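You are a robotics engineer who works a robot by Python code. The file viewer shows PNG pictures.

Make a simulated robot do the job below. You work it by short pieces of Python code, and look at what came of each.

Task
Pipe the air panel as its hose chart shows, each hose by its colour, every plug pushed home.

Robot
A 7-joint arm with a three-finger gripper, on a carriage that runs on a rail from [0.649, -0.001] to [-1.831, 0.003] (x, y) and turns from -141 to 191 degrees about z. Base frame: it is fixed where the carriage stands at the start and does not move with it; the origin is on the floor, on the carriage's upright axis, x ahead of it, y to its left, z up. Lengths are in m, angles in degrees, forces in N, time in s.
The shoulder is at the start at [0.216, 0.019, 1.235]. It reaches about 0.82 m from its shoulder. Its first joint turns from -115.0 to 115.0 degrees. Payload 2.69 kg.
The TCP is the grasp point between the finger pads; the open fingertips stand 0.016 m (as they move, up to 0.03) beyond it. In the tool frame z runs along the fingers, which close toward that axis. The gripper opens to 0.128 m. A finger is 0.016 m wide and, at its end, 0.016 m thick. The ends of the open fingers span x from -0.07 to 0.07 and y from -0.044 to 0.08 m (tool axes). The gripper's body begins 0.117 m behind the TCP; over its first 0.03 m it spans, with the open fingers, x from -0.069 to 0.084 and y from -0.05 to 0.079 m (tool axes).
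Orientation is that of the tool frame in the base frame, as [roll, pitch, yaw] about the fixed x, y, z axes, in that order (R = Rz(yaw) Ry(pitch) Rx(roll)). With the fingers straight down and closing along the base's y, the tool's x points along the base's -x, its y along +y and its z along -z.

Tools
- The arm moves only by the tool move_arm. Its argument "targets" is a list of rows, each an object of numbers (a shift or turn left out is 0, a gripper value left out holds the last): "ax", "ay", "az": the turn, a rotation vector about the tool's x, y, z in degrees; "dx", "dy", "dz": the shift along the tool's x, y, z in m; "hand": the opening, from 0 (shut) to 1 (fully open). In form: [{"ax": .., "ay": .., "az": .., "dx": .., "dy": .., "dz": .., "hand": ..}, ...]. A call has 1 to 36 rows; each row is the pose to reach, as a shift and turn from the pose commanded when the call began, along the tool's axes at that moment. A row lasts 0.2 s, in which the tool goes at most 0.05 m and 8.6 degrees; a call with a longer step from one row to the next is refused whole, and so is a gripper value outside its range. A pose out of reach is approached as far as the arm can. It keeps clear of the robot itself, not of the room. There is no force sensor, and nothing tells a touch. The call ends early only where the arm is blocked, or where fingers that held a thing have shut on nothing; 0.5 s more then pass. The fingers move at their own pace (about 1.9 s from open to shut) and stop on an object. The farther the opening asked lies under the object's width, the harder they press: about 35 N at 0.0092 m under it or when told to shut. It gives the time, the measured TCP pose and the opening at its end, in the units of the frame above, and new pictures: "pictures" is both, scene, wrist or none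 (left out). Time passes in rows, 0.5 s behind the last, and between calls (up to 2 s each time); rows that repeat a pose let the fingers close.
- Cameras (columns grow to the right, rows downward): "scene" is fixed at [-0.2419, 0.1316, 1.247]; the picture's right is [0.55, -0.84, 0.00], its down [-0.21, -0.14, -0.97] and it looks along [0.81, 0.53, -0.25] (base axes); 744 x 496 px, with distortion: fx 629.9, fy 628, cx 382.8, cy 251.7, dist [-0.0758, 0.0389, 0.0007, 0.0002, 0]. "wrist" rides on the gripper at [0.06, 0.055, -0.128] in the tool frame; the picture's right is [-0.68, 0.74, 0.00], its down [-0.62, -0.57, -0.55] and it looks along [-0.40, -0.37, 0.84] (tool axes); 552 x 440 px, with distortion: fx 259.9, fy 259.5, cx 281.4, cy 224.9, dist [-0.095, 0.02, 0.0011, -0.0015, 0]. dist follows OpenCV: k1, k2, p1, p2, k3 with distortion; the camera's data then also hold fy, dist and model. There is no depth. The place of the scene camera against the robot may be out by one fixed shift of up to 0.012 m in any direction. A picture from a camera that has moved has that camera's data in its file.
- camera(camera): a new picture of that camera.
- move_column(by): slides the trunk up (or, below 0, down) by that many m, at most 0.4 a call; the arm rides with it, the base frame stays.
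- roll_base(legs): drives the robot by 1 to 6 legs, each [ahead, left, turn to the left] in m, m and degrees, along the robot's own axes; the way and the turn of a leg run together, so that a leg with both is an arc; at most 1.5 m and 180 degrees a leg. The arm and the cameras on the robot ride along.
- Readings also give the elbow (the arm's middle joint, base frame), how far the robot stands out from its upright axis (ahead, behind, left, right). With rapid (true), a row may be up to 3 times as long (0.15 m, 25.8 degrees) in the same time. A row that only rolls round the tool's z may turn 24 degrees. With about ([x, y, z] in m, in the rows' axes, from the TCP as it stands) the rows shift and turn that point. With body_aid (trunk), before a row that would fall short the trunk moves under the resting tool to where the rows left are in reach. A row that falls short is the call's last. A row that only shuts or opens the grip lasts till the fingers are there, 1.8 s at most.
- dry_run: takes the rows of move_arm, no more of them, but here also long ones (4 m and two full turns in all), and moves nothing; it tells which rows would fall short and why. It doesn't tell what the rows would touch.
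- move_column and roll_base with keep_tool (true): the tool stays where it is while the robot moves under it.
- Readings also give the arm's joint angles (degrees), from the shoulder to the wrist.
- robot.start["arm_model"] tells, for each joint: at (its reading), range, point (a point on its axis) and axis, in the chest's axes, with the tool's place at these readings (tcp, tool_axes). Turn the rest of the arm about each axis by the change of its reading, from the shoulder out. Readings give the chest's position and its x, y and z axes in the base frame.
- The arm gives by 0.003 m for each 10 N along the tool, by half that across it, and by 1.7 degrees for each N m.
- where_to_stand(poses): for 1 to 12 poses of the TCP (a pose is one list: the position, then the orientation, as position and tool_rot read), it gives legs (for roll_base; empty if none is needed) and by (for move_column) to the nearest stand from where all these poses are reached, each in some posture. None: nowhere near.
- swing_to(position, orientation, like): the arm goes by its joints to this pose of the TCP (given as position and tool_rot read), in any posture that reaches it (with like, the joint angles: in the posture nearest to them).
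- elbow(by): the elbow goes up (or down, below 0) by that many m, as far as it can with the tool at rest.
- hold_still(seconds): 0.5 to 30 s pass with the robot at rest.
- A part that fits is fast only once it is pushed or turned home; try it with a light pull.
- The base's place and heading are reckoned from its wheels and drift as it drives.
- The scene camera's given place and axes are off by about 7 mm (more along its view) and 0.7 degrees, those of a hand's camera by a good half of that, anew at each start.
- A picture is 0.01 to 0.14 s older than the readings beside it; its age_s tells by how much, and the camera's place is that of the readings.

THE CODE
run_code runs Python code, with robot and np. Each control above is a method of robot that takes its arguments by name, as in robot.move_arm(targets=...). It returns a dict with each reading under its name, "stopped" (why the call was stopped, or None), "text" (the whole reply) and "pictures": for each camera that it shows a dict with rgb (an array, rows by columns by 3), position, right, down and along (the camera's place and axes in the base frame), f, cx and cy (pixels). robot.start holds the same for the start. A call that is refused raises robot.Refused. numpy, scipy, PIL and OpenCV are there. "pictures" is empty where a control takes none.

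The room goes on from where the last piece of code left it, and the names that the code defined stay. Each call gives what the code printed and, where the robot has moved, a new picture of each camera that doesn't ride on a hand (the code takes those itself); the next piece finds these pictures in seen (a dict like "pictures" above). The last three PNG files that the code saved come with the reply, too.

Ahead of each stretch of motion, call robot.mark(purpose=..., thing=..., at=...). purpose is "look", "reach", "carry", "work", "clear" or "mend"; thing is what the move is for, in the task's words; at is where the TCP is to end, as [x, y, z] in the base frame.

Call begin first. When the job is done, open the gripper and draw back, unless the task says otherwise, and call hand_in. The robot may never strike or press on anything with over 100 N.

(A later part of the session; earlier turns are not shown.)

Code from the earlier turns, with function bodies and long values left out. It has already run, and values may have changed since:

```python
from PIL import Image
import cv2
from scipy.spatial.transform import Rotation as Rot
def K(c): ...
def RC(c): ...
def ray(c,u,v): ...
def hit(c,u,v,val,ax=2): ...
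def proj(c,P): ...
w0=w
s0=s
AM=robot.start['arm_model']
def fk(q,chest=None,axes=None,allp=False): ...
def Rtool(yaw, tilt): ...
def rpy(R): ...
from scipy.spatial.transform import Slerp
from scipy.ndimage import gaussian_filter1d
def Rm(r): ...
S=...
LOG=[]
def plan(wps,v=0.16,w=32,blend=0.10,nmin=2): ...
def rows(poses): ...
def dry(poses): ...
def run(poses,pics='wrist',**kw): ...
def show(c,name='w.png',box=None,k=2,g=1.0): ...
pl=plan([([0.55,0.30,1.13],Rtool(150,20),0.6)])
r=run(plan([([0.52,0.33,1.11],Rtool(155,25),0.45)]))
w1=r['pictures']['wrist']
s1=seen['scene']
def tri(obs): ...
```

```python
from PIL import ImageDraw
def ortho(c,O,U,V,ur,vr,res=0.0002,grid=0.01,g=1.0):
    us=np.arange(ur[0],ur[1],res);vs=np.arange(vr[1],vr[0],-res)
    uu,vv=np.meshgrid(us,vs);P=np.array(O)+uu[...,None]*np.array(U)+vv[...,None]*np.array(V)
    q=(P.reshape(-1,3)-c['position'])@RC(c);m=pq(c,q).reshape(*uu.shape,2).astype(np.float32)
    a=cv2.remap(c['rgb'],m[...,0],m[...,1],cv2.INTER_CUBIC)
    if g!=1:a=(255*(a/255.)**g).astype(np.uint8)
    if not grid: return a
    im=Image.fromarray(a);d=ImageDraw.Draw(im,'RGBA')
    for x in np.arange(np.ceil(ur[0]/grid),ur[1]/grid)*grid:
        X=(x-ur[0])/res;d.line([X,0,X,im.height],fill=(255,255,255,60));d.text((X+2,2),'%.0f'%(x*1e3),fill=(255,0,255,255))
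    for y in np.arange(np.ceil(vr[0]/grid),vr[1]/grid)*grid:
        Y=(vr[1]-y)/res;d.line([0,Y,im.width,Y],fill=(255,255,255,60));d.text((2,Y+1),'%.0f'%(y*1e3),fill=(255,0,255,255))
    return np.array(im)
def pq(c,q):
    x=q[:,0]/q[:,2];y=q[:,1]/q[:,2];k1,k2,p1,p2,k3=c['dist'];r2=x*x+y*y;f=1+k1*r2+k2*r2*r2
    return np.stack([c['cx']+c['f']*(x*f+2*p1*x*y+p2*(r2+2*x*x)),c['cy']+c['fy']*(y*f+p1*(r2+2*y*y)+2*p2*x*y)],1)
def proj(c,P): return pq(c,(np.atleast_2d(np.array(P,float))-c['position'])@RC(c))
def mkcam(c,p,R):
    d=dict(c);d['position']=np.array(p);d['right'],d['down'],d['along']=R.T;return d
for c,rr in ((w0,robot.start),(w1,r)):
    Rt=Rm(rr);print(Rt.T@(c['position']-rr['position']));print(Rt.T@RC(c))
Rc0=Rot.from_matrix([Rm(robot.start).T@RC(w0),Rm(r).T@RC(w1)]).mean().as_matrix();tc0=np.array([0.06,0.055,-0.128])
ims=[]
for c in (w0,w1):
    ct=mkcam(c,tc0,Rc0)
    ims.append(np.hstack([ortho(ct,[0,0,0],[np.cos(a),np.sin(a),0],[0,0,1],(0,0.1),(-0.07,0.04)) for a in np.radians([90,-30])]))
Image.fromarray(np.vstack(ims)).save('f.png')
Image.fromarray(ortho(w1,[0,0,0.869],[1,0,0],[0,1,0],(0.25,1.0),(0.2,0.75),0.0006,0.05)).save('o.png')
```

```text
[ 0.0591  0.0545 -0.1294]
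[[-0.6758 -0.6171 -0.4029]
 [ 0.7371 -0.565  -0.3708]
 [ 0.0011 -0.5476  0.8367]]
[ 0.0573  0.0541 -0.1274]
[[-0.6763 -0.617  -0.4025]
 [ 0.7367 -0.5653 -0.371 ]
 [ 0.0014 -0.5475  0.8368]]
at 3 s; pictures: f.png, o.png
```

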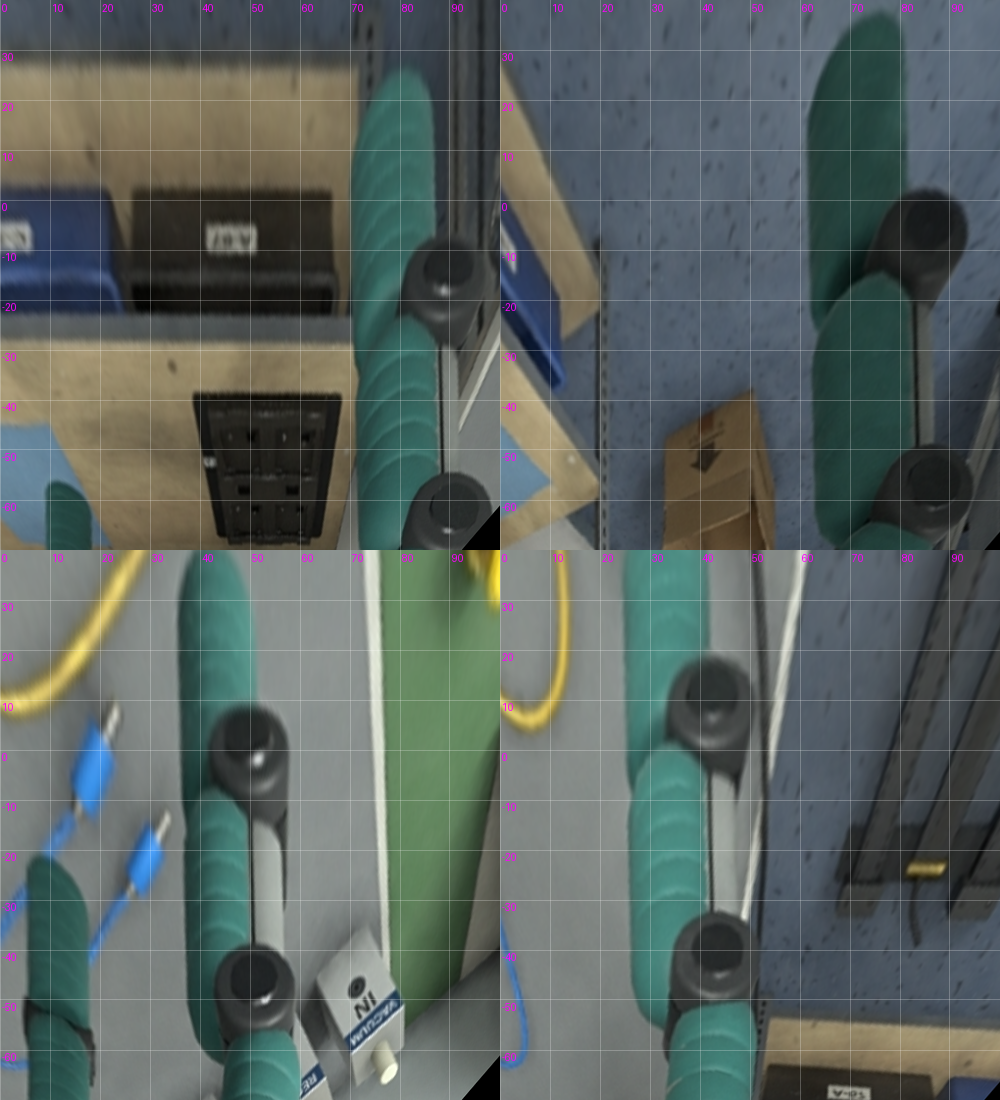

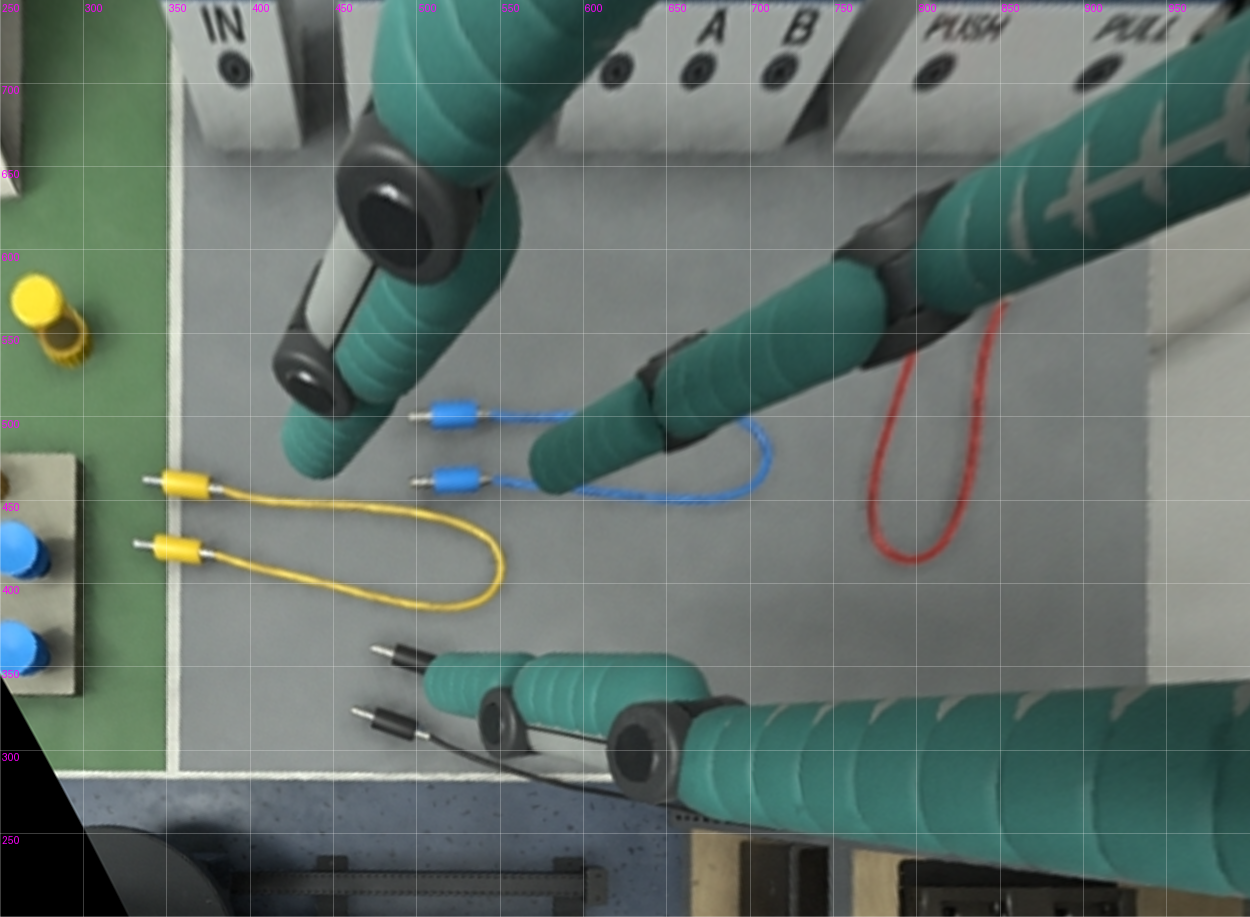

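```python
RNG=np.array(AM['range'])
def ik_track(q,poses,chest,axes,wq=None):
    q=np.array(q,float);out=[];A=np.array(axes)
    for p,R in poses:
        for it in range(12):
            p0,R0=fk(q,chest,A);e=np.r_[p-p0,0.3*Rot.from_matrix(R@R0.T).as_rotvec()]
            if np.linalg.norm(e)<3e-4:break
            J=np.zeros((6,7))
            for i in range(7):
                qq=q.copy();qq[i]+=0.1;p1,R1=fk(qq,chest,A);J[:,i]=np.r_[p1-p0,0.3*Rot.from_matrix(R1@R0.T).as_rotvec()]/np.radians(0.1)
            q=np.clip(q+np.degrees(J.T@np.linalg.solve(J@J.T+1e-4*np.eye(6),e)),RNG[:,0],RNG[:,1])
        out.append(np.r_[q,np.linalg.norm(e)*1e3])
    return np.array(out)
def seg(a,b,n=8):
    sl=Slerp([0,1],Rot.from_matrix([a[1],b[1]]));return [(np.array(a[0])*(1-t)+np.array(b[0])*t,sl(t).as_matrix()) for t in np.linspace(0,1,n+1)[1:]]
T=45
key=[('b1',[.54,.5,.89],180),('P',[.61,.62,.935],90),('b2',[.54,.46,.89],180),('R2',[.535,.62,.935],90),('y1',[.38,.46,.89],171),('R1',[.487,.62,.935],90),('y2',[.37,.42,.89],171),('IN',[.40,.62,.935],90),('r1',[.81,.57,.89],78),('B',[.70,.62,.935],90),('r2',[.86,.58,.89],78),('PUSH',[.78,.62,.935],90),('k1',[.51,.35,.89],160),('PULL',[.87,.62,.935],90),('k2',[.5,.31,.89],160),('A',[.655,.62,.935],90)]
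for x0,hd in ((0.42,35),(0.5,45)):
    A=Rot.from_euler('z',hd,degrees=True).as_matrix().T;ch=np.array([x0,0,1.254]);q=r['joint angles'];cur=fk(q,ch,A);print(x0,hd)
    for n,p,yw in key:
        nx=(p,Rtool(yw,T));o=ik_track(q,seg(cur,nx),ch,A);q=o[-1,:7];cur=nx;print(n,o[-1].round(0),'min q6',o[:,5].min().round(0),'maxerr',o[:,7].max().round(1))
```

```text
0.42 35
b1 [-14. -16.  74.  90.  35.  63. -89.   0.] min q6 63.0 maxerr 0.1
P [ -30.   -9.   60.  131.  148.   65. -111.    0.] min q6 52.0 maxerr 0.1
b2 [-10. -18.  71. 100.  41.  57. -95.   0.] min q6 53.0 maxerr 0.1
R2 [ -36.  -15.   60.  135.  158.   71. -111.    0.] min q6 52.0 maxerr 0.2
y1 [ -23.  -26.   69.  124.   92.   55. -123.    0.] min q6 55.0 maxerr 0.1
R1 [ -42.  -17.   60.  136.  163.   72. -109.    0.] min q6 59.0 maxerr 0.1
y2 [ -22.  -31.   71.  132.  100.   60. -136.    0.] min q6 60.0 maxerr 0.1
IN [ -66.    1.   60.  136.  164.   71. -107.   30.] min q6 67.0 maxerr 29.9
r1 [ -22.   12.   69.  115.  134.   56. -108.    0.] min q6 56.0 maxerr 0.1
B [ -29.    7.   60.  122.  133.   54. -106.    0.] min q6 54.0 maxerr 0.3
r2 [-17.  10.  71. 104. 128.  47. -97.   0.] min q6 47.0 maxerr 0.0
PUSH [-20.   6.  62. 109. 121.  45. -93.   0.] min q6 45.0 maxerr 0.2
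k1 [ -14.    3.   74.  141.   93.   49. -155.    0.] min q6 49.0 maxerr 0.1
PULL [-11.   3.  67.  90.  99.  38. -69.   0.] min q6 38.0 maxerr 0.2
k2 [ -13.    9.   79.  147.  101.   48. -172.    3.] min q6 45.0 maxerr 3.2
A [ -36.   10.   60.  127.  138.   59. -110.    0.] min q6 53.0 maxerr 0.1
0.5 45
b1 [-11. -16.  71. 103.  51.  55. -96.   0.] min q6 55.0 maxerr 0.1
P [ -30.   -7.   60.  137.  154.   74. -113.    0.] min q6 53.0 maxerr 0.1
b2 [  -8.  -17.   69.  112.   59.   52. -106.    0.] min q6 52.0 maxerr 0.1
R2 [ -40.  -11.   61.  139.  163.   76. -109.    0.] min q6 52.0 maxerr 0.2
y1 [ -25.  -25.   70.  129.  103.   61. -130.    0.] min q6 61.0 maxerr 0.1
R1 [ -52.   -2.   60.  138.  164.   75. -108.   16.] min q6 66.0 maxerr 16.1
y2 [ -31.  -18.   73.  138.  107.   69. -145.    0.] min q6 69.0 maxerr 0.1
IN [ -80.   23.   60.  132.  164.   66. -105.   56.] min q6 66.0 maxerr 55.6
r1 [ -36.   39.   69.  122.  132.   64. -116.    0.] min q6 64.0 maxerr 2.6
B [ -44.   34.   60.  128.  133.   60. -111.    0.] min q6 60.0 maxerr 0.3
r2 [ -30.   36.   69.  114.  128.   55. -107.    0.] min q6 55.0 maxerr 0.0
PUSH [ -33.   31.   60.  119.  123.   52. -103.    0.] min q6 52.0 maxerr 0.2
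k1 [ -36.   47.   78.  146.   96.   42. -169.    0.] min q6 42.0 maxerr 0.1
PULL [-20.  23.  63. 105. 110.  44. -87.   0.] min q6 44.0 maxerr 0.1
k2 [ -46.   74.   78.  146.   94.   29. -172.    1.] min q6 29.0 maxerr 5.7
A [ -56.   43.   60.  129.  135.   61. -112.    0.] min q6 38.0 maxerr 0.1
at 3 s; pictures: none, as the robot has not moved
```

```python
for x0,hd,zc in ((0.25,35,1.254),(0.32,30,1.254)):
    A=Rot.from_euler('z',hd,degrees=True).as_matrix().T;ch=np.array([x0,0,zc]);q=r['joint angles'];cur=fk(q,ch,A);print(x0,hd,cur[0])
    for n,p,yw in key:
        nx=(p,Rtool(yw,T));o=ik_track(q,seg(cur,nx),ch,A);q=o[-1,:7];cur=nx;print(n,o[-1].round(0),'min q6',o[:,5].min().round(0),'maxerr',o[:,7].max().round(1))
```

```text
0.25 35 [0.4864 0.5686 1.1098]
b1 [ -9.  -4.  90.  43.   1.  99. -87.   0.] min q6 91.0 maxerr 0.2
P [-34.  26.  63. 106. 112.  44. -88.   0.] min q6 44.0 maxerr 0.1
b2 [ -5.  -5.  83.  61.   6.  88. -90.   0.] min q6 47.0 maxerr 0.1
R2 [ -35.   18.   60.  120.  129.   53. -104.    0.] min q6 51.0 maxerr 0.1
y1 [ -18.   -2.   70.  108.   49.   53. -102.    0.] min q6 52.0 maxerr 0.1
R1 [ -39.   16.   60.  126.  135.   58. -109.    0.] min q6 52.0 maxerr 0.1
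y2 [ -18.   -0.   69.  118.   56.   49. -112.    0.] min q6 49.0 maxerr 0.1
IN [ -49.   15.   60.  133.  145.   68. -114.    0.] min q6 50.0 maxerr 0.1
r1 [ -5.   5.  78.  75.  97.  35. -61.   0.] min q6 35.0 maxerr 0.3
B [-11.   3.  67.  90.  99.  38. -69.   0.] min q6 36.0 maxerr 0.2
r2 [  0.   1.  86.  52.  70.  35. -31.   0.] min q6 35.0 maxerr 0.1
PUSH [ -2.  -3.  75.  66.  70.  39. -39.   0.] min q6 35.0 maxerr 0.2
k1 [  12.  -14.   70.  111.   43.   52. -104.    0.] min q6 45.0 maxerr 0.3
PULL [ 12. -15.  89.  30.  39.  49.  -8.  27.] min q6 49.0 maxerr 26.8
k2 [ 71. -86.  75.  85.  37.  64. -84.   0.] min q6 58.0 maxerr 0.1
A [ 46. -76.  76.  64.  90.  21. -30.   0.] min q6 21.0 maxerr 0.1
0.32 30 [0.6051 0.5458 1.1098]
b1 [-14. -11.  80.  68.  17.  79. -85.   0.] min q6 79.0 maxerr 0.0
P [ -30.    3.   60.  120.  134.   52. -104.    0.] min q6 50.0 maxerr 0.1
b2 [-10. -13.  76.  81.  21.  72. -89.   0.] min q6 51.0 maxerr 0.1
R2 [ -33.   -8.   60.  128.  146.   61. -110.    0.] min q6 52.0 maxerr 0.2
y1 [ -21.  -19.   69.  116.   70.   52. -110.    0.] min q6 52.0 maxerr 0.1
R1 [ -37.  -11.   60.  132.  152.   66. -111.    0.] min q6 53.0 maxerr 0.1
y2 [ -19.  -21.   69.  125.   80.   51. -124.    0.] min q6 51.0 maxerr 0.1
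IN [ -48.  -13.   60.  135.  161.   71. -109.    0.] min q6 55.0 maxerr 0.1
r1 [-11.  -1.  72.  95. 123.  41. -88.   0.] min q6 41.0 maxerr 0.1
B [-16.  -6.  63. 105. 121.  42. -88.   0.] min q6 42.0 maxerr 0.2
r2 [ -7.  -2.  77.  79. 107.  34. -67.   0.] min q6 34.0 maxerr 0.0
PUSH [ -9.  -7.  68.  87.  99.  36. -65.   0.] min q6 35.0 maxerr 0.2
k1 [   4.  -19.   69.  125.   67.   47. -122.    0.] min q6 43.0 maxerr 0.1
PULL [ -6.  -3.  79.  57.  61.  41. -30.   0.] min q6 41.0 maxerr 0.2
k2 [   7.  -19.   70.  132.   74.   45. -134.    0.] min q6 45.0 maxerr 0.2
A [-17. -11.  61. 113. 132.  46. -97.   0.] min q6 46.0 maxerr 0.1
at 3 s; pictures: none, as the robot has not moved
```

```python
robot.mark(purpose='reach',thing='blue hose plug',at=[0.54,0.50,0.89])
rb=robot.roll_base(legs=[[0.30,-0.035,30]])
print(rb['text'])
s2=rb['pictures']['scene'];print({a:b for a,b in s2.items() if a!='rgb'})
w2=robot.camera(camera='wrist')['pictures']['wrist'];show(w2)
```

```text
time_s: 5.7
position: [0.5847, 0.5434, 1.1108]
tool_rot: [154.9, 0.1, -85.4]
finger_gap: 0.0578
joint angles: [-17.3, -11.8, 51.4, 57.7, -12.7, 104.6, -72.8]
elbow: [0.5817, 0.3538, 1.4066]
trunk travel left (down, up): [-0.872, 0.118]
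robot x, y, heading: [0.2928, -0.0019, 29.7]
stands out: [0.68, 2.087, 1.269, 0.386]
chest position: [0.2962, -0.0015, 1.2536]
chest axes: [[0.8681, 0.4965, 0.0003], [-0.4965, 0.8681, 0.0], [-0.0003, -0.0002, 1.0]]
{'position': array([-0.2419,  0.1316,  1.247 ]), 'right': array([ 0.545 , -0.8384,  0.    ]), 'down': array([-0.2086, -0.1356, -0.9686]), 'along': array([ 0.8121,  0.5279, -0.2488]), 'f': 629.9, 'cx': 382.8, 'cy': 251.7, 'fy': 628.0, 'dist': array([-0.0758,  0.0389,  0.0007,  0.0002,  0.    ]), 'model': 'radial', 'age_s': 0.095}
at 6 s; pictures: scene, w.png
```

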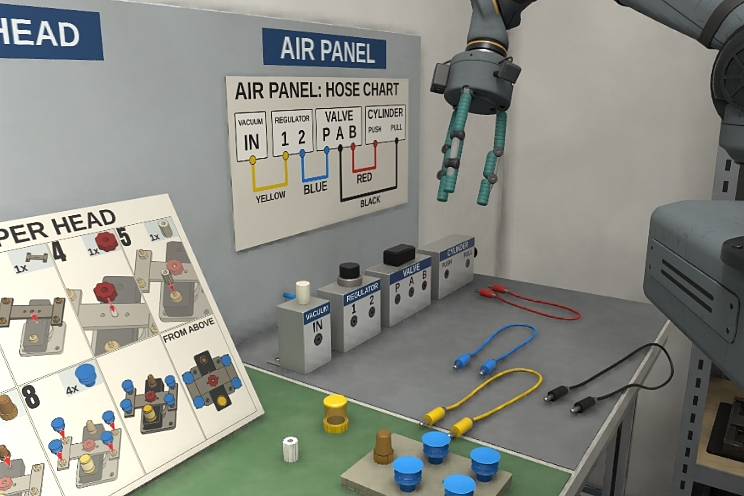

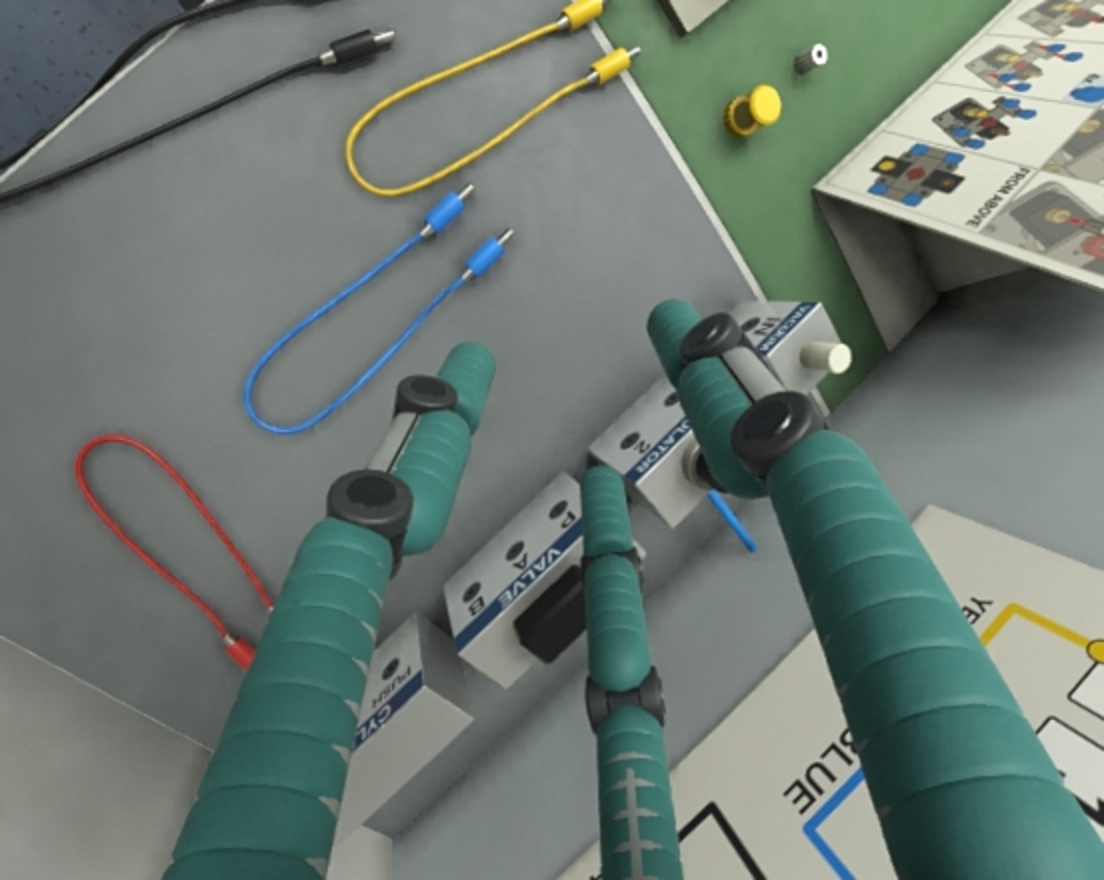

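```python
Ab=Rot.from_euler('z',29.767,degrees=True).as_matrix()
S['p']=Ab@(S['p']-[0.0007,0.0005,0])+[0.2962,-0.0015,0];S['R']=Ab@S['R'];S['last']=rb
print(S['p'],rpy(S['R']),w2['position'],S['p']+S['R']@tc0, Rot.from_matrix(RC(w2)@(S['R']@Rc0).T).as_rotvec(degrees=True))
rb2=dict(rb);rb2['pictures']=dict(wrist=w2,scene=s2);LOG.append(dict(p=S['p'].copy(),R=S['R'].copy(),h=S['h'],r=rb2))
def avg(cam,n=6):
    cs=[robot.camera(camera=cam)['pictures'][cam] for i in range(n)];c=dict(cs[-1])
    c['rgb']=np.mean([x['rgb'].astype(float) for x in cs],0).round().astype(np.uint8)
    return c,cs
c,cs=avg('wrist',3);print([x['position'] for x in cs],np.std(cs[0]['rgb'].astype(float)-cs[1]['rgb']))
def crop(c,u,v,hw,k,hh=None,g=1):
    hh=hh or hw;u=int(round(u));v=int(round(v));a=c['rgb']
    if g!=1:a=(255*(a/255.)**g).astype(np.uint8)
    return np.array(Image.fromarray(a).crop((u-hw,v-hh,u+hw,v+hh)).resize((2*hw*k,2*hh*k),Image.BICUBIC))
Image.fromarray(np.vstack([np.hstack([crop(w0,165,185,32,6),crop(w0,310,305,32,6),crop(w0,402,135,32,6)]),np.hstack([crop(w1,232,192,32,6),crop(w1,302,255,32,6),crop(w1,340,172,32,6)])])).save('f.png')
show(s2,'s.png',(410,0,560,220),5)
```

```text
[0.5834 0.5423 1.11  ] [np.float64(155.00000000000003), np.float64(0.0), np.float64(-85.233)] [0.5937 0.4835 1.2502] [0.5926 0.4829 1.2493] [ 0.1617  0.1738 -0.2178]
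[array([0.5937, 0.4835, 1.2502]), array([0.5937, 0.4835, 1.2502]), array([0.5937, 0.4835, 1.2502])] 2.952360437165832
at 6 s; pictures: f.png, s.png
```

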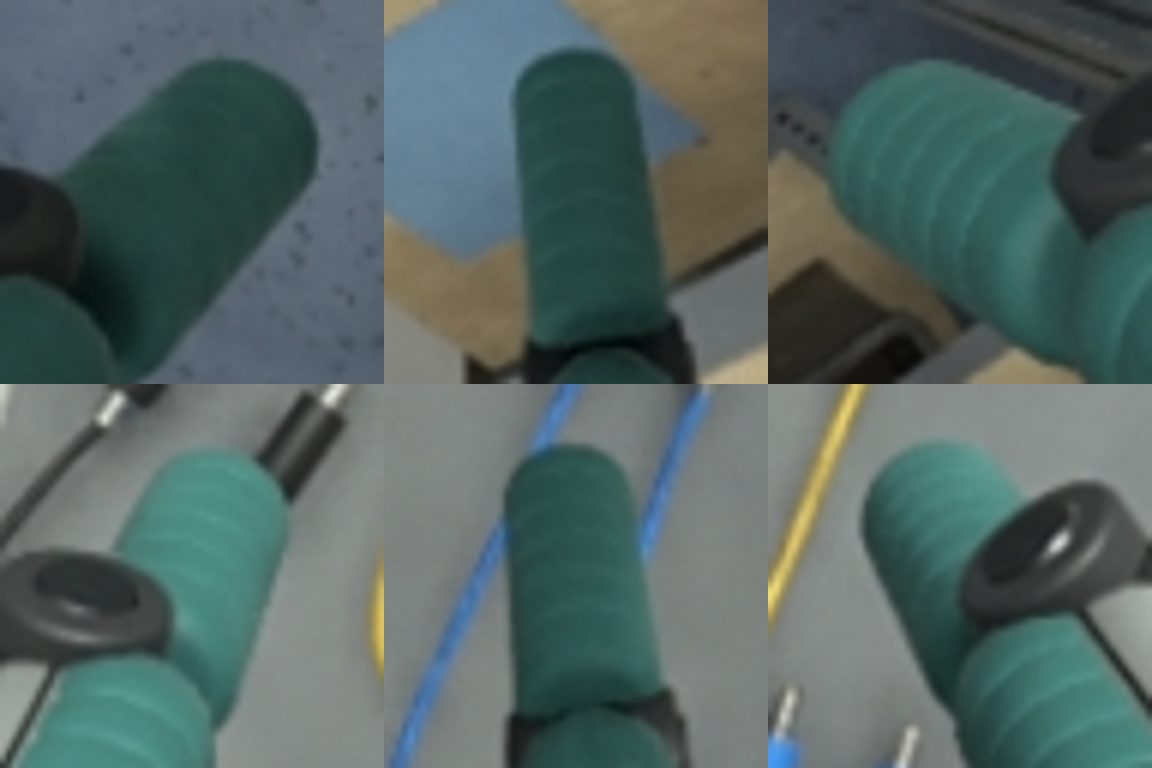

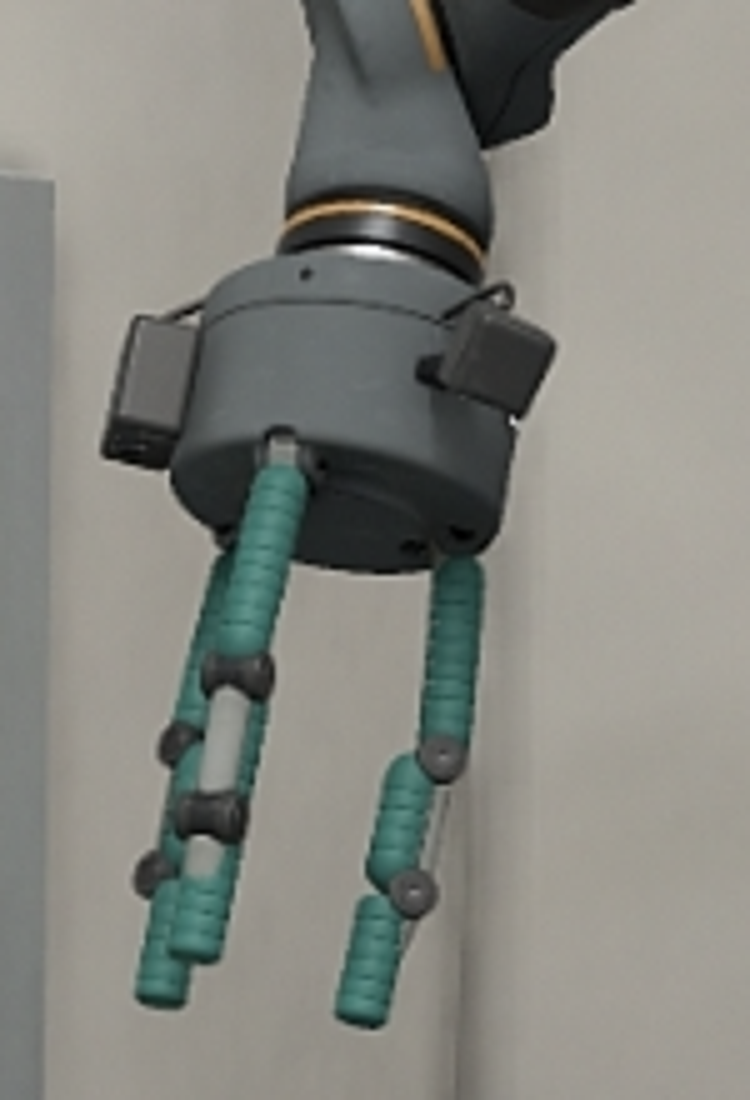

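```python
from scipy.optimize import least_squares
from scipy.ndimage import map_coordinates
def nrm(c,uv):
    p=cv2.undistortPointsIter(np.array(uv,float).reshape(-1,1,2),K(c),np.array(c['dist']),None,None,(3,100,1e-9))[:,0]
    d=np.c_[p,np.ones(len(p))];return d/np.linalg.norm(d,axis=1)[:,None]
def snap(c,pts,step=1.5,half=2.2):
    # refine a hand-drawn polyline on colour edges
    pts=np.array(pts,float);a=c['rgb'].astype(float);d=np.r_[0,np.cumsum(np.linalg.norm(np.diff(pts,axis=0),axis=1))]
    t=np.arange(0.5,d[-1],step);f=lambda t:np.c_[np.interp(t,d,pts[:,0]),np.interp(t,d,pts[:,1])]
    P=f(t);Tn=f(t+1.5)-f(t-1.5);Tn/=np.linalg.norm(Tn,axis=1)[:,None];N=Tn[:,::-1]*[1,-1];out=[];ss=np.arange(-half,half+.01,0.1)
    for p,n in zip(P,N):
        xy=p+ss[:,None]*n;v=np.array([map_coordinates(a[...,k],[xy[:,1],xy[:,0]],order=1) for k in range(3)]).T
        g=np.linalg.norm(np.gradient(gaussian_filter1d(v,4,axis=0,mode='nearest'),axis=0),axis=1)**4
        out.append(p+n*(g@ss)/g.sum())
    return np.array(out)
def cp(pts,u,v,col,row,hw=32,k=6): return (np.array(pts,float)-[col*2*hw*k,row*2*hw*k]+0.5)/k-0.5+[u-hw,v-hw]
FE=[(0,-30,snap(w0,cp([(75,165),(190,70),(225,58),(275,72),(305,105),(318,150),(305,190),(180,350)],165,185,0,0))),
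(0,210,snap(w0,cp([(528,320),(514,100),(530,65),(575,48),(615,58),(633,85),(665,300)],310,305,1,0))),
(0,90,snap(w0,cp([(1000,335),(850,212),(830,160),(845,110),(885,73),(935,60),(1060,108)],402,135,2,0))),
(1,-30,snap(w2,cp([(118,535),(160,472),(205,448),(250,458),(280,490),(288,530),(240,690)],232,192,0,1))),
(1,210,snap(w1,cp([(514,690),(505,500),(520,463),(570,445),(610,455),(628,485),(658,670)],302,255,1,1))),
(1,90,snap(w1,cp([(935,700),(868,550),(865,505),(890,462),(940,440),(985,453),(1015,490)],340,172,2,1)))]
def fsd(o,D,ang,gap,zt,rho,fil,dr=0):
    cx=(gap/2+0.008+dr)*np.array([np.cos(np.radians(ang)),np.sin(np.radians(ang))])
    t=np.linspace(0.1,0.24,561);P=o+D[:,None,:]*t[None,:,None]
    a=np.linalg.norm(P[...,:2]-cx,axis=2)-(rho-fil);b=P[...,2]-(zt-fil)
    sd=np.minimum(np.maximum(a,b),0)+np.hypot(np.maximum(a,0),np.maximum(b,0))-fil
    return sd.min(1)
FD=[(i,a,nrm(w0,p)) for i,a,p in FE];GAPS=[0.128,0.0577]
def res(x):
    Rc=Rot.from_rotvec(x[3:6]).as_matrix()@Rc0;o=tc0+x[:3]
    e=[fsd(o,D@Rc.T,a,GAPS[i],x[6+i],x[8],x[9],x[10])/0.0003 for i,a,D in FD]
    return np.r_[np.concatenate(e),x[:3]/0.004,x[3:6]/0.007,(x[6]-0.016)/0.0005,x[10]/0.0005]
o=least_squares(res,np.r_[np.zeros(6),0.016,0.03,0.008,0.003,0],x_scale=1e-3,loss='soft_l1',diff_step=None)
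print(o.x[:3]*1e3,np.degrees(o.x[3:6]),o.x[6:]*1e3,np.std(o.fun));xf=o.x
print(np.sqrt(np.diag(np.linalg.inv(o.jac.T@o.jac)))*1e3)
```

```text
[ 1.1812 -7.6674  1.4104] [-0.3795  0.1394 -0.2487] [15.9787 30.0329  7.7511  4.981   0.0453] 0.5344246088673832
[0.3013 0.3655 1.2475 2.3832 2.0994 0.8368 0.4975 0.5507 0.0286 1.2784
 0.102 ]
at 6 s; pictures: none, as the robot has not moved
```

```python
HE=dict(t=tc0+xf[:3],R=Rot.from_rotvec(xf[3:6]).as_matrix()@Rc0)
def wcam(i):
    L=LOG[i];p=L.get('pe',L['p']);R=L.get('Re',L['R']);return mkcam(L['r']['pictures']['wrist'],p+R@HE['t'],R@HE['R'])
def blob(c,u,v,rad,kind):
    a=c['rgb'].astype(float);R,G,B=a[...,0],a[...,1],a[...,2]
    f={'blue':(B-R)/(B+R+20),'yellow':(R+G-2*B)/(R+G+2*B+20),'red':(R-G)/(R+G+20),'dark':-(R+G+B)}[kind]
    yy,xx=np.mgrid[:a.shape[0],:a.shape[1]]
    for it in range(4):
        m=np.hypot(xx-u,yy-v)<rad;lo,hi=np.percentile(f[m],20),np.percentile(f[m],90)
        wgt=np.clip(((f-lo)/(hi-lo)-0.3)/0.4,0,1)*m
        n,lab=cv2.connectedComponents((wgt>0).astype(np.uint8));k=np.argmax([wgt[lab==j].sum() for j in range(n)]);wgt*=lab==k
        u,v=(wgt*xx).sum()/wgt.sum(),(wgt*yy).sum()/wgt.sum()
    return u,v
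c0,c1=wcam(0),wcam(1)
for n,k,a,b,rad in [('b1','blue',(655,425),(486,257),15),('b2','blue',(615,414),(445,211),15),('y1','yellow',(679,218),(611,65),15),('P','dark',(784,566),(558,509),8),('A','dark',(766,607),(514,551),8),('B','dark',(748,647),(472,592),8),('PUSH','dark',(715,718),(391,668),8)]:
    A=blob(c0,a[0]/2,a[1]/2,rad,k);B=blob(c1,b[0]/2,b[1]/2,rad,k);print(n,np.round(A,1),np.round(B,1),tri([(c0,*A),(c1,*B)]))
Image.fromarray(np.hstack([crop(c1,257,276,30,8),crop(c0,380,310,30,8),crop(s2,335,330,30,8)])).save('f.png')
A=Ab.T;ch=np.array([0.2962,-0.0015,1.254]);q=rb['joint angles'];cur=fk(q,ch,A)
for n,p,yw in key:
    nx=(p,Rtool(yw,55));o=ik_track(q,seg(cur,nx),ch,A);q=o[-1,:7];cur=nx;print(n,o[-1].round(0),'min q6',o[:,5].min().round(0),'maxerr',o[:,7].max().round(1))
```

```text
b1 [326.8 212.2] [242.1 128.1] (array([0.5233, 0.4992, 0.8601]), [array([-0.,  0.]), array([ 0., -0.])])
b2 [306.7 206.7] [221.9 105.8] (array([0.5249, 0.4595, 0.8605]), [array([-0.,  0.]), array([ 0., -0.])])
y1 [339.1 108.5] [305.4  32.1] (array([0.3611, 0.4557, 0.8612]), [array([-0.1,  0.1]), array([ 0.1, -0. ])])
P [397.4 280.6] [278.7 254.3] (array([0.6046, 0.6625, 0.9074]), [array([-2. ,  1.9]), array([ 3.2, -1.2])])
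A [382.8 303.3] [257.1 275. ] (array([0.6542, 0.666 , 0.8966]), [array([-0.1,  0.1]), array([ 0.1, -0. ])])
B [373.6 323.4] [236.3 297.5] (array([0.7023, 0.6729, 0.8901]), [array([-0.,  0.]), array([ 0.1, -0. ])])
PUSH [357.1 359.2] [194.8 334.2] (array([0.7844, 0.667 , 0.895 ]), [array([-0.1,  0.1]), array([ 0.1, -0.1])])
b1 [-14.  -5.  97.  35.   3. 110. -91.   0.] min q6 95.0 maxerr 0.1
P [ -34.   15.   68.  117.  122.   69. -113.    0.] min q6 63.0 maxerr 0.2
b2 [ -9.  -9.  89.  57.   9.  96. -94.   0.] min q6 64.0 maxerr 0.2
R2 [ -35.    3.   68.  128.  132.   82. -121.    0.] min q6 65.0 maxerr 0.3
y1 [ -19.  -12.   77.  104.   53.   64. -109.    0.] min q6 63.0 maxerr 0.1
R1 [ -40.    1.   69.  132.  136.   89. -124.    0.] min q6 63.0 maxerr 0.1
y2 [ -18.  -12.   77.  114.   60.   61. -119.    0.] min q6 61.0 maxerr 0.2
IN [ -51.   -1.   70.  137.  144.   98. -123.    0.] min q6 62.0 maxerr 0.3
r1 [-13.   7.  79.  90. 117.  56. -95.   0.] min q6 56.0 maxerr 0.1
B [-18.   3.  70. 103. 115.  58. -98.   0.] min q6 56.0 maxerr 0.2
r2 [ -9.   5.  83.  74. 107.  48. -78.   0.] min q6 48.0 maxerr 0.0
PUSH [-11.   1.  74.  84. 100.  50. -78.   0.] min q6 48.0 maxerr 0.2
k1 [   3.  -10.   77.  110.   45.   60. -114.    0.] min q6 56.0 maxerr 0.1
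PULL [ -6.   1.  87.  48.  71.  50. -44.   0.] min q6 50.0 maxerr 0.2
k2 [   5.   -7.   77.  118.   47.   55. -120.    0.] min q6 55.0 maxerr 0.2
A [ -21.    1.   68.  111.  122.   64. -107.    0.] min q6 58.0 maxerr 0.1
at 6 s; pictures: f.png
```

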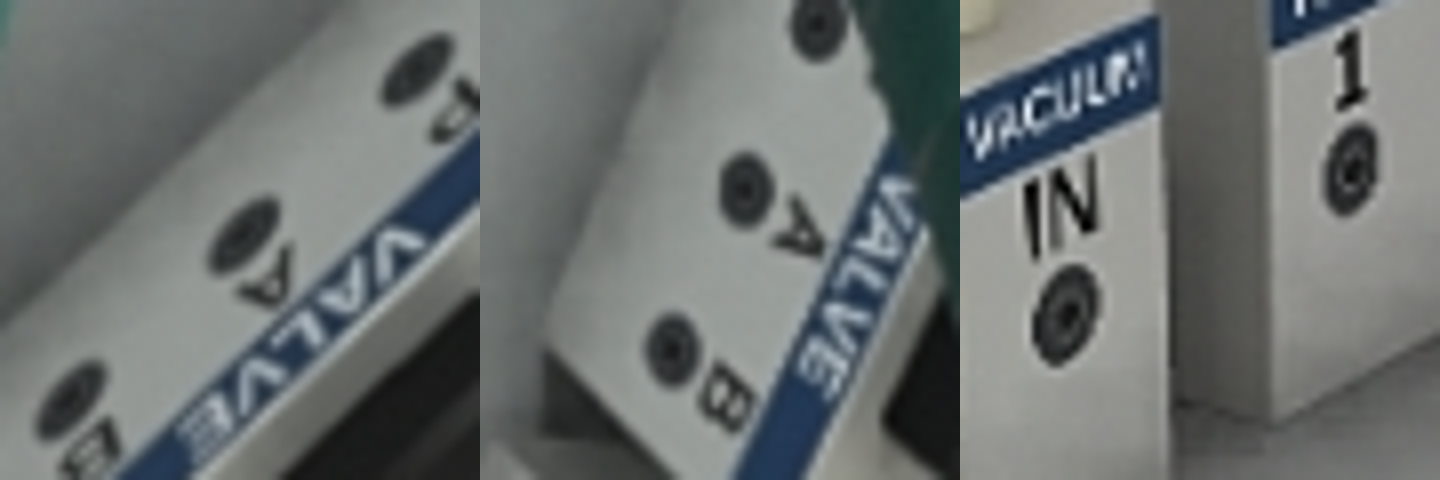

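```python
ch=np.array([0.2962,-0.0015,1.254-0.08]);q=rb['joint angles'];cur=fk(q,ch,A)
for n,p,yw in key:
    p=np.array(p)-[0,0,0.015]+(np.array([0.015,0,0]) if yw!=90 else np.array([0,0.005,0]));nx=(p,Rtool(yw,61));o=ik_track(q,seg(cur,nx),ch,A);q=o[-1,:7];cur=nx;print(n,o[-1].round(0),'min q6',o[:,5].min().round(0),'maxerr',o[:,7].max().round(1))
# the robot's side box: its outer face is 0.269 left of the axis
for u,v in [(653,210),(644,288),(744,400)]:
    d=ray(s2,u,v);n=Ab[:,1];t=(0.269-(s2['position']-[0.2962,-0.0015,0])@n)/(d@n);print(s2['position']+t*d)
```

```text
b1 [-13.  -4.  96.  27.  -5. 130. -98.   0.] min q6 104.0 maxerr 0.2
P [ -32.   13.   59.  125.  119.   75. -114.    0.] min q6 70.0 maxerr 0.2
b2 [ -6. -11.  85.  53.   3. 112. -98.   0.] min q6 71.0 maxerr 0.2
R2 [ -31.   -3.   59.  135.  130.   88. -122.    0.] min q6 72.0 maxerr 0.3
y1 [ -13.  -16.   70.  106.   45.   74. -106.    0.] min q6 72.0 maxerr 0.1
R1 [ -35.   -6.   60.  139.  135.   95. -125.    0.] min q6 71.0 maxerr 0.2
y2 [ -10.  -18.   69.  116.   50.   70. -114.    0.] min q6 70.0 maxerr 0.2
IN [ -47.   -8.   61.  144.  143.  105. -125.    0.] min q6 70.0 maxerr 0.1
r1 [ -8.   3.  72.  97. 114.  62. -97.   0.] min q6 62.0 maxerr 0.1
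B [ -15.   -1.   61.  110.  114.   64. -100.    0.] min q6 63.0 maxerr 0.3
r2 [ -5.   2.  76.  81. 106.  54. -81.   0.] min q6 54.0 maxerr 0.0
PUSH [ -8.  -2.  66.  91. 101.  57. -82.   0.] min q6 55.0 maxerr 0.2
k1 [   9.  -14.   69.  110.   35.   72. -110.    0.] min q6 63.0 maxerr 0.1
PULL [ -4.   0.  77.  60.  78.  54. -53.   0.] min q6 54.0 maxerr 0.3
k2 [  11.  -11.   69.  118.   35.   67. -114.    0.] min q6 63.0 maxerr 0.1
A [ -17.   -3.   60.  118.  120.   70. -108.    0.] min q6 69.0 maxerr 0.1
[0.0779 0.1835 1.1918]
[0.0787 0.184  1.1518]
[-0.0119  0.1322  1.1443]
at 6 s; pictures: none, as the robot has not moved
```

```python
TILT=61;QT=np.array([0,-0.0087,0.0203]);UP=np.array([0,0,1.])
def hv(yaw): return np.array([np.cos(np.radians(yaw)),np.sin(np.radians(yaw)),0])
def gpose(C,yaw,back=0.009,up=0.002,tilt=None):
    R=Rtool(yaw,tilt or TILT);return np.array(C)-back*hv(yaw)+up*UP-R@QT,R
b1=np.array([0.5233,0.4992,0.8603])
g=gpose(b1,180);robot.mark(purpose='reach',thing='blue hose plug',at=g[0].tolist())
rc=robot.move_column(by=-0.08);print(rc['text'])
S['p']=S['p']+[0,0,-0.08];S['last']=rc
p,R=gpose(b1,180,0.012,0.05)
pl=plan([(p,R,0.26)]);dry(pl)
```

```text
time_s: 7.2
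position: [0.5845, 0.5431, 1.0315]
tool_rot: [154.9, 0.1, -85.4]
finger_gap: 0.0578
joint angles: [-17.6, -11.3, 51.4, 57.6, -12.8, 104.7, -72.9]
elbow: [0.58, 0.3566, 1.3259]
trunk travel left (down, up): [-0.792, 0.198]
robot x, y, heading: [0.293, -0.0019, 29.7]
stands out: [0.681, 2.087, 1.27, 0.386]
chest position: [0.2965, -0.0016, 1.1752]
chest axes: [[0.868, 0.4966, 0.0003], [-0.4966, 0.868, 0.0002], [-0.0001, -0.0003, 1.0]]
every row is in reach
at 7 s; pictures: scene
```

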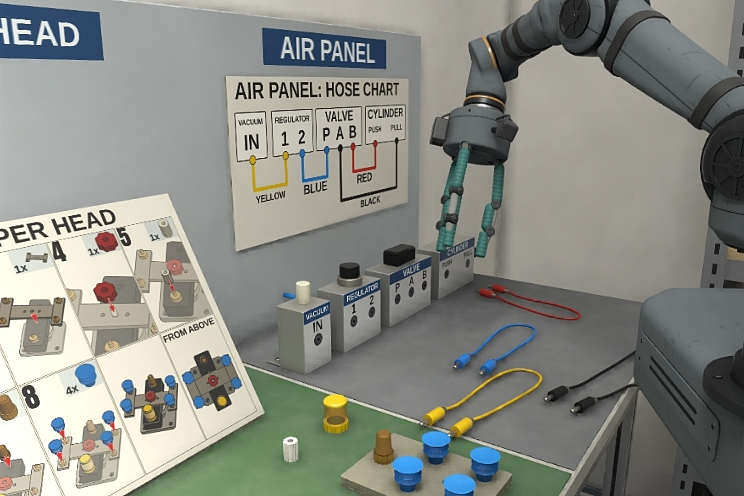

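```python
S['p']=S['p']+[0.0005,0.0003,0.0013]
rc2=dict(rc);rc2['pictures']=dict(wrist=avg('wrist')[0],scene=avg('scene')[0]);LOG.append(dict(p=S['p'].copy(),R=S['R'].copy(),h=S['h'],r=rc2))
def still(n=4):
    L=LOG[-1];L['r']['pictures']=dict(wrist=avg('wrist',n)[0],scene=avg('scene',n)[0]);return wcam(len(LOG)-1)
p,R=gpose(b1,180,0.012,0.045)
r=run(plan([(p,R,0.26)]));c=still();show(c)
```

```text
#3 t 9.3 stop None pos [0.5476, 0.4997, 0.9224] err mm [-1.2  0.5 -0.4] rot [ 0.2  0.2 -0.2] gap 0.0344 q [-11.2, -7.2, 82.5, 47.0, -0.3, 121.6, -96.4] chest [0.2968, -0.0015, 1.1752]
at 9 s; pictures: scene, w.png
```

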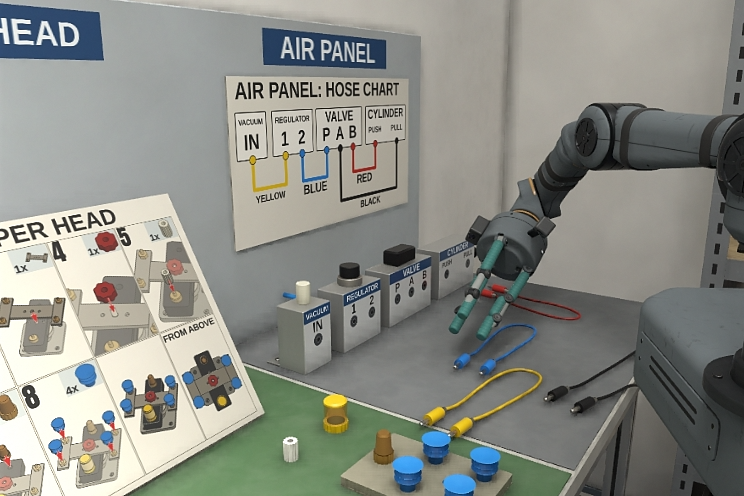

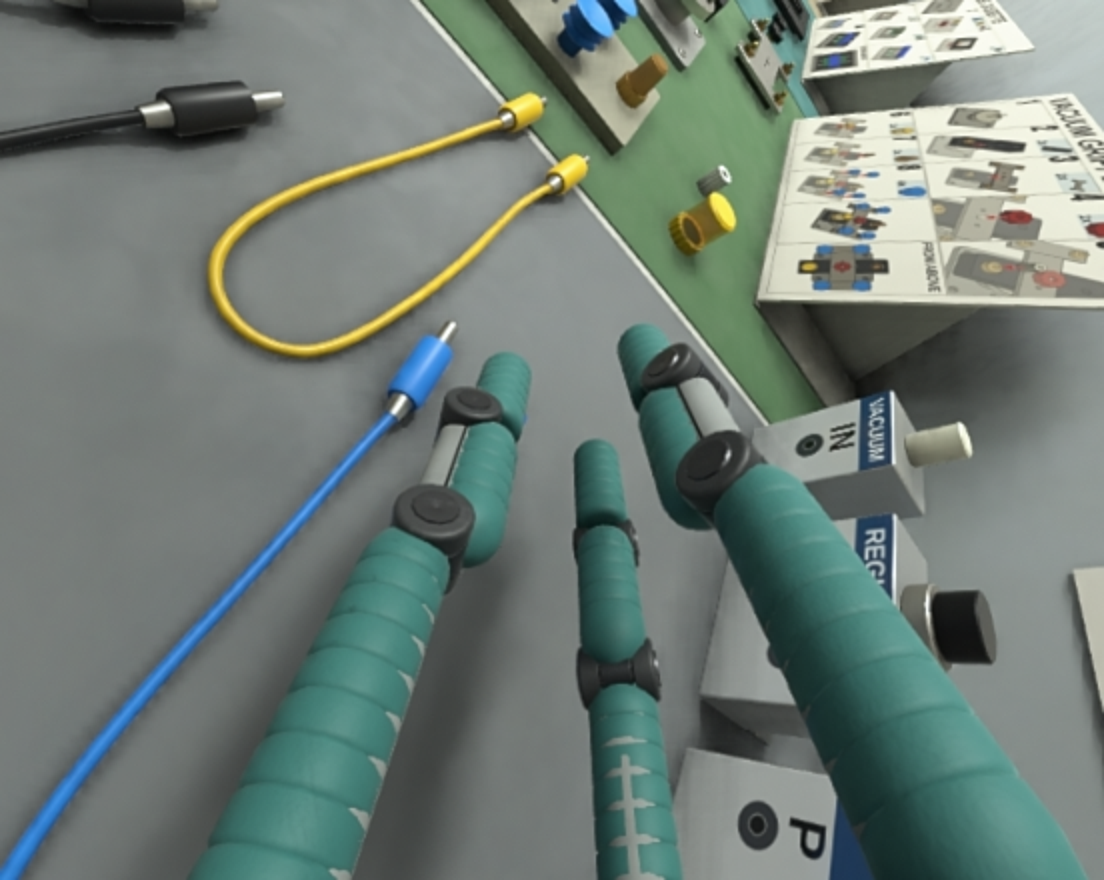

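```python
src=r'''
def ztip(gap):
    d=(gap-0.048)/2;return 0.030-(0.065-np.sqrt(0.065**2-d*d))
def segd(P,a,b):
    a=np.array(a);b=np.array(b);t=np.clip((P-a)@(b-a)/((b-a)@(b-a)+1e-12),0,1);return np.linalg.norm(P-a-t[...,None]*(b-a),axis=-1)
def handsd(P,gap):
    r=gap/2+0.008;zt=ztip(gap);out=[];Z=np.array([0,0,1.])
    for a in np.radians([90,-30,210]):
        e=np.array([np.cos(a),np.sin(a),0]);t=np.cross(Z,e)
        out+=[segd(P,r*e+(zt-0.007)*Z,r*e+(zt-0.076)*Z)-0.008,segd(P,(r+.009)*e+(zt-0.083)*Z,0.043*e-0.12*Z)-0.0085,segd(P,(r+.007)*e+(zt-0.083)*Z,(r+.007)*e+(zt-0.04)*Z)-0.007]
        for dz in (0.042,0.083):
            q=P-((r+.009)*e+(zt-dz)*Z);al=q@t;out.append(np.maximum(np.abs(al)-0.011,np.linalg.norm(q-al[...,None]*t,axis=-1)-0.008))
    return np.min(out,0)
def vpose(i):
    L=LOG[i];return L.get('pe',L['p']),L.get('Re',L['R'])
def visible(c,X,i,m=0.002,scene=False):
    p,R=vpose(i);o=(c['position']-p)@R;Xt=(X-p)@R;D=Xt-o;n=np.linalg.norm(D,axis=1);D/=n[:,None]
    if scene: t=n[:,None]-np.linspace(0.0,0.4,200)[None]
    else: t=np.minimum(n[:,None],np.linspace(0.02,0.22,100)[None])
    P=o+D[:,None]*t[...,None];sd=handsd(P,LOG[i]['r']['finger_gap'])
    if scene: sd=np.minimum(sd,segd(P,[0,0,-0.17],[0,0,-0.32])-0.095)
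    uv=proj(c,X);H,W=c['rgb'].shape[:2];q=(X-c['position'])@RC(c)
    return (sd.min(1)>m)&(uv[:,0]>4)&(uv[:,0]<W-5)&(uv[:,1]>4)&(uv[:,1]<H-5)&(q[:,2]>0.03)&(np.hypot(q[:,0],q[:,1])<1.7*q[:,2])
DIM=dict(L=0.027,Rb=0.0075,Rr=0.008,Lp=0.013,Rp=0.0025)
def frame(ax):
    ax=ax/np.linalg.norm(ax);l=np.cross(UP,ax);l/=np.linalg.norm(l);return np.array([ax,l,np.cross(ax,l)]).T
def axv(yaw,pitch=0): return hv(yaw)*np.cos(np.radians(pitch))+UP*np.sin(np.radians(pitch))
TH=np.linspace(0,2*np.pi,48,endpoint=False)
UC=np.vstack([np.c_[np.full(48,x),k*np.cos(TH),k*np.sin(TH)] for x,k in ((-.5,.9),(-.47,1),(.47,1),(.5,.9))])
def plugX(U,C,ax,dim=None):
    dim=dim or DIM;return C+(U*[dim['L'],dim['Rb'],dim['Rb']])@frame(ax).T
def hullpts(c,U,X,step=1.2):
    uv=proj(c,X);h=cv2.convexHull(uv.astype(np.float32),returnPoints=False)[:,0];h=np.r_[h,h[0]]
    d=np.r_[0,np.cumsum(np.linalg.norm(np.diff(uv[h],axis=0),axis=1))];t=np.arange(0.3,d[-1],max(step,d[-1]/90));k=np.searchsorted(d,t)-1
    Us=np.array([np.interp(t,d,U[h,j]) for j in range(U.shape[1])]).T;T=uv[h[k+1]]-uv[h[k]];N=T[:,::-1]*[1,-1]/np.linalg.norm(T,axis=1)[:,None]
    N*=np.sign(((uv[h[k]]-uv.mean(0))*N).sum(1))[:,None];return Us,N
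def feat(c,kind):
    a=c['rgb'].astype(float);R,G,B=a[...,0],a[...,1],a[...,2]
    return {'b':B-R,'y':(R+G)/2-B,'r':R-G,'k':-(R+G+B)/3,'w':(R+G+B)/3}[kind]
def edges(f,uv,N,half=2.5,thr=12):
    ss=np.arange(-half-1,half+1.01,0.1);xy=uv[:,None]+ss[None,:,None]*N[:,None]
    v=map_coordinates(f,[xy[...,1],xy[...,0]],order=1,mode='nearest');g=-gaussian_filter1d(v,5,axis=1,order=1,mode='nearest')*10
    k=np.argmax(g[:,10:-10],1)+10;gm=g[np.arange(len(k)),k];win=np.abs(np.arange(len(ss))[None]-k[:,None])<=12
    wg=np.clip(g-0.5*gm[:,None],0,None)*win+1e-12;s=(wg@ss)/wg.sum(1)
    return uv+s[:,None]*N,(gm>thr)&(k>10)&(k<len(ss)-11)
SC=dict(p=np.array(s0['position']),R=Rot.from_matrix(RC(s0)).as_matrix())
def scam(i): return mkcam(LOG[i]['r']['pictures']['scene'],SC['p'],SC['R'])
def inview(c,C):
    q=(C-c['position'])@RC(c);uv=proj(c,C)[0];H,W=c['rgb'].shape[:2]
    return q[2]>0.05 and np.hypot(q[0],q[1])<1.7*q[2] and 0<uv[0]<W and 0<uv[1]<H
def meas(c,i,U,N,X,kind,sc,srch,m=0.002):
    ok=visible(c,X,i,m,sc)
    if ok.mean()<0.3: return None
    uv=proj(c,X);f=feat(c,kind);sh=np.zeros(2)
    if srch:
        g=np.arange(-srch,srch+.1,0.5);SH=np.array(np.meshgrid(g,g)).reshape(2,-1).T;a=uv[ok][None]+SH[:,None]-N[ok]*1.0;b=a+2*N[ok]
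        sco=np.clip(map_coordinates(f,[a[...,1],a[...,0]],order=1)-map_coordinates(f,[b[...,1],b[...,0]],order=1),-150,150).sum(1);sh=SH[np.argmax(sco)]
    E,g=edges(f,uv+sh,N,1.6);ok&=g
    if ok.mean()<0.3: return None
    return U[ok],N[ok],E[ok]
def meas_plug(i,C,ax,kind,sc=False,srch=4,m=0.002):
    c=scam(i) if sc else wcam(i)
    if not inview(c,C):return None
    U,N=hullpts(c,UC,plugX(UC,C,ax));return meas(c,i,U,N,plugX(U,C,ax),kind,sc,srch,m)
UR=np.c_[np.cos(TH),0*TH,np.sin(TH)]
def meas_port(i,P,sc=False,srch=4):
    c=scam(i) if sc else wcam(i)
    if not inview(c,P):return None
    U,N=hullpts(c,UR,P+UR*DIM['Rr']);o=meas(c,i,U,N,P+U*DIM['Rr'],'k',sc,srch)
    return o if o is not None and len(o[0])>0.55*len(U) else None
'''
exec(src)
PORT={n:np.array([x,0.666,0.896]) for n,x in dict(IN=0.400,R1=0.486,R2=0.533,P=0.609,A=0.654,B=0.700,PUSH=0.784,PULL=0.874).items()}
for n,uv in dict(IN=(871,355),PULL=(682,789)).items(): print(n,hit(wcam(0),uv[0]/2-.25,uv[1]/2-.25,0.666,1))
print('R2',hit(wcam(1),631/2-.25,440/2-.25,0.666,1),hit(wcam(1),672/2-.25,398/2-.25,0.666,1))
print(hit(wcam(3),810/2-.25,444/2-.25,0.666,1),hit(wcam(3),758/2-.25,824/2-.25,0.666,1))
for n,uv in dict(y2=(640,190),k1=(501,340),k2=(453,308)).items(): print(n,hit(wcam(0),uv[0]/2-.25,uv[1]/2-.25,0.8605))
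show(wcam(2))
```

```text
IN [0.3996 0.666  0.8976]
PULL [0.8726 0.666  0.8963]
R2 [0.5331 0.666  0.8977] [0.4867 0.666  0.8948]
[0.4023 0.666  0.8968] [0.611  0.666  0.8973]
y2 [0.3556 0.4175 0.8605]
k1 [0.4983 0.352  0.8605]
k2 [0.4879 0.312  0.8605]
at 9 s; pictures: w.png
```

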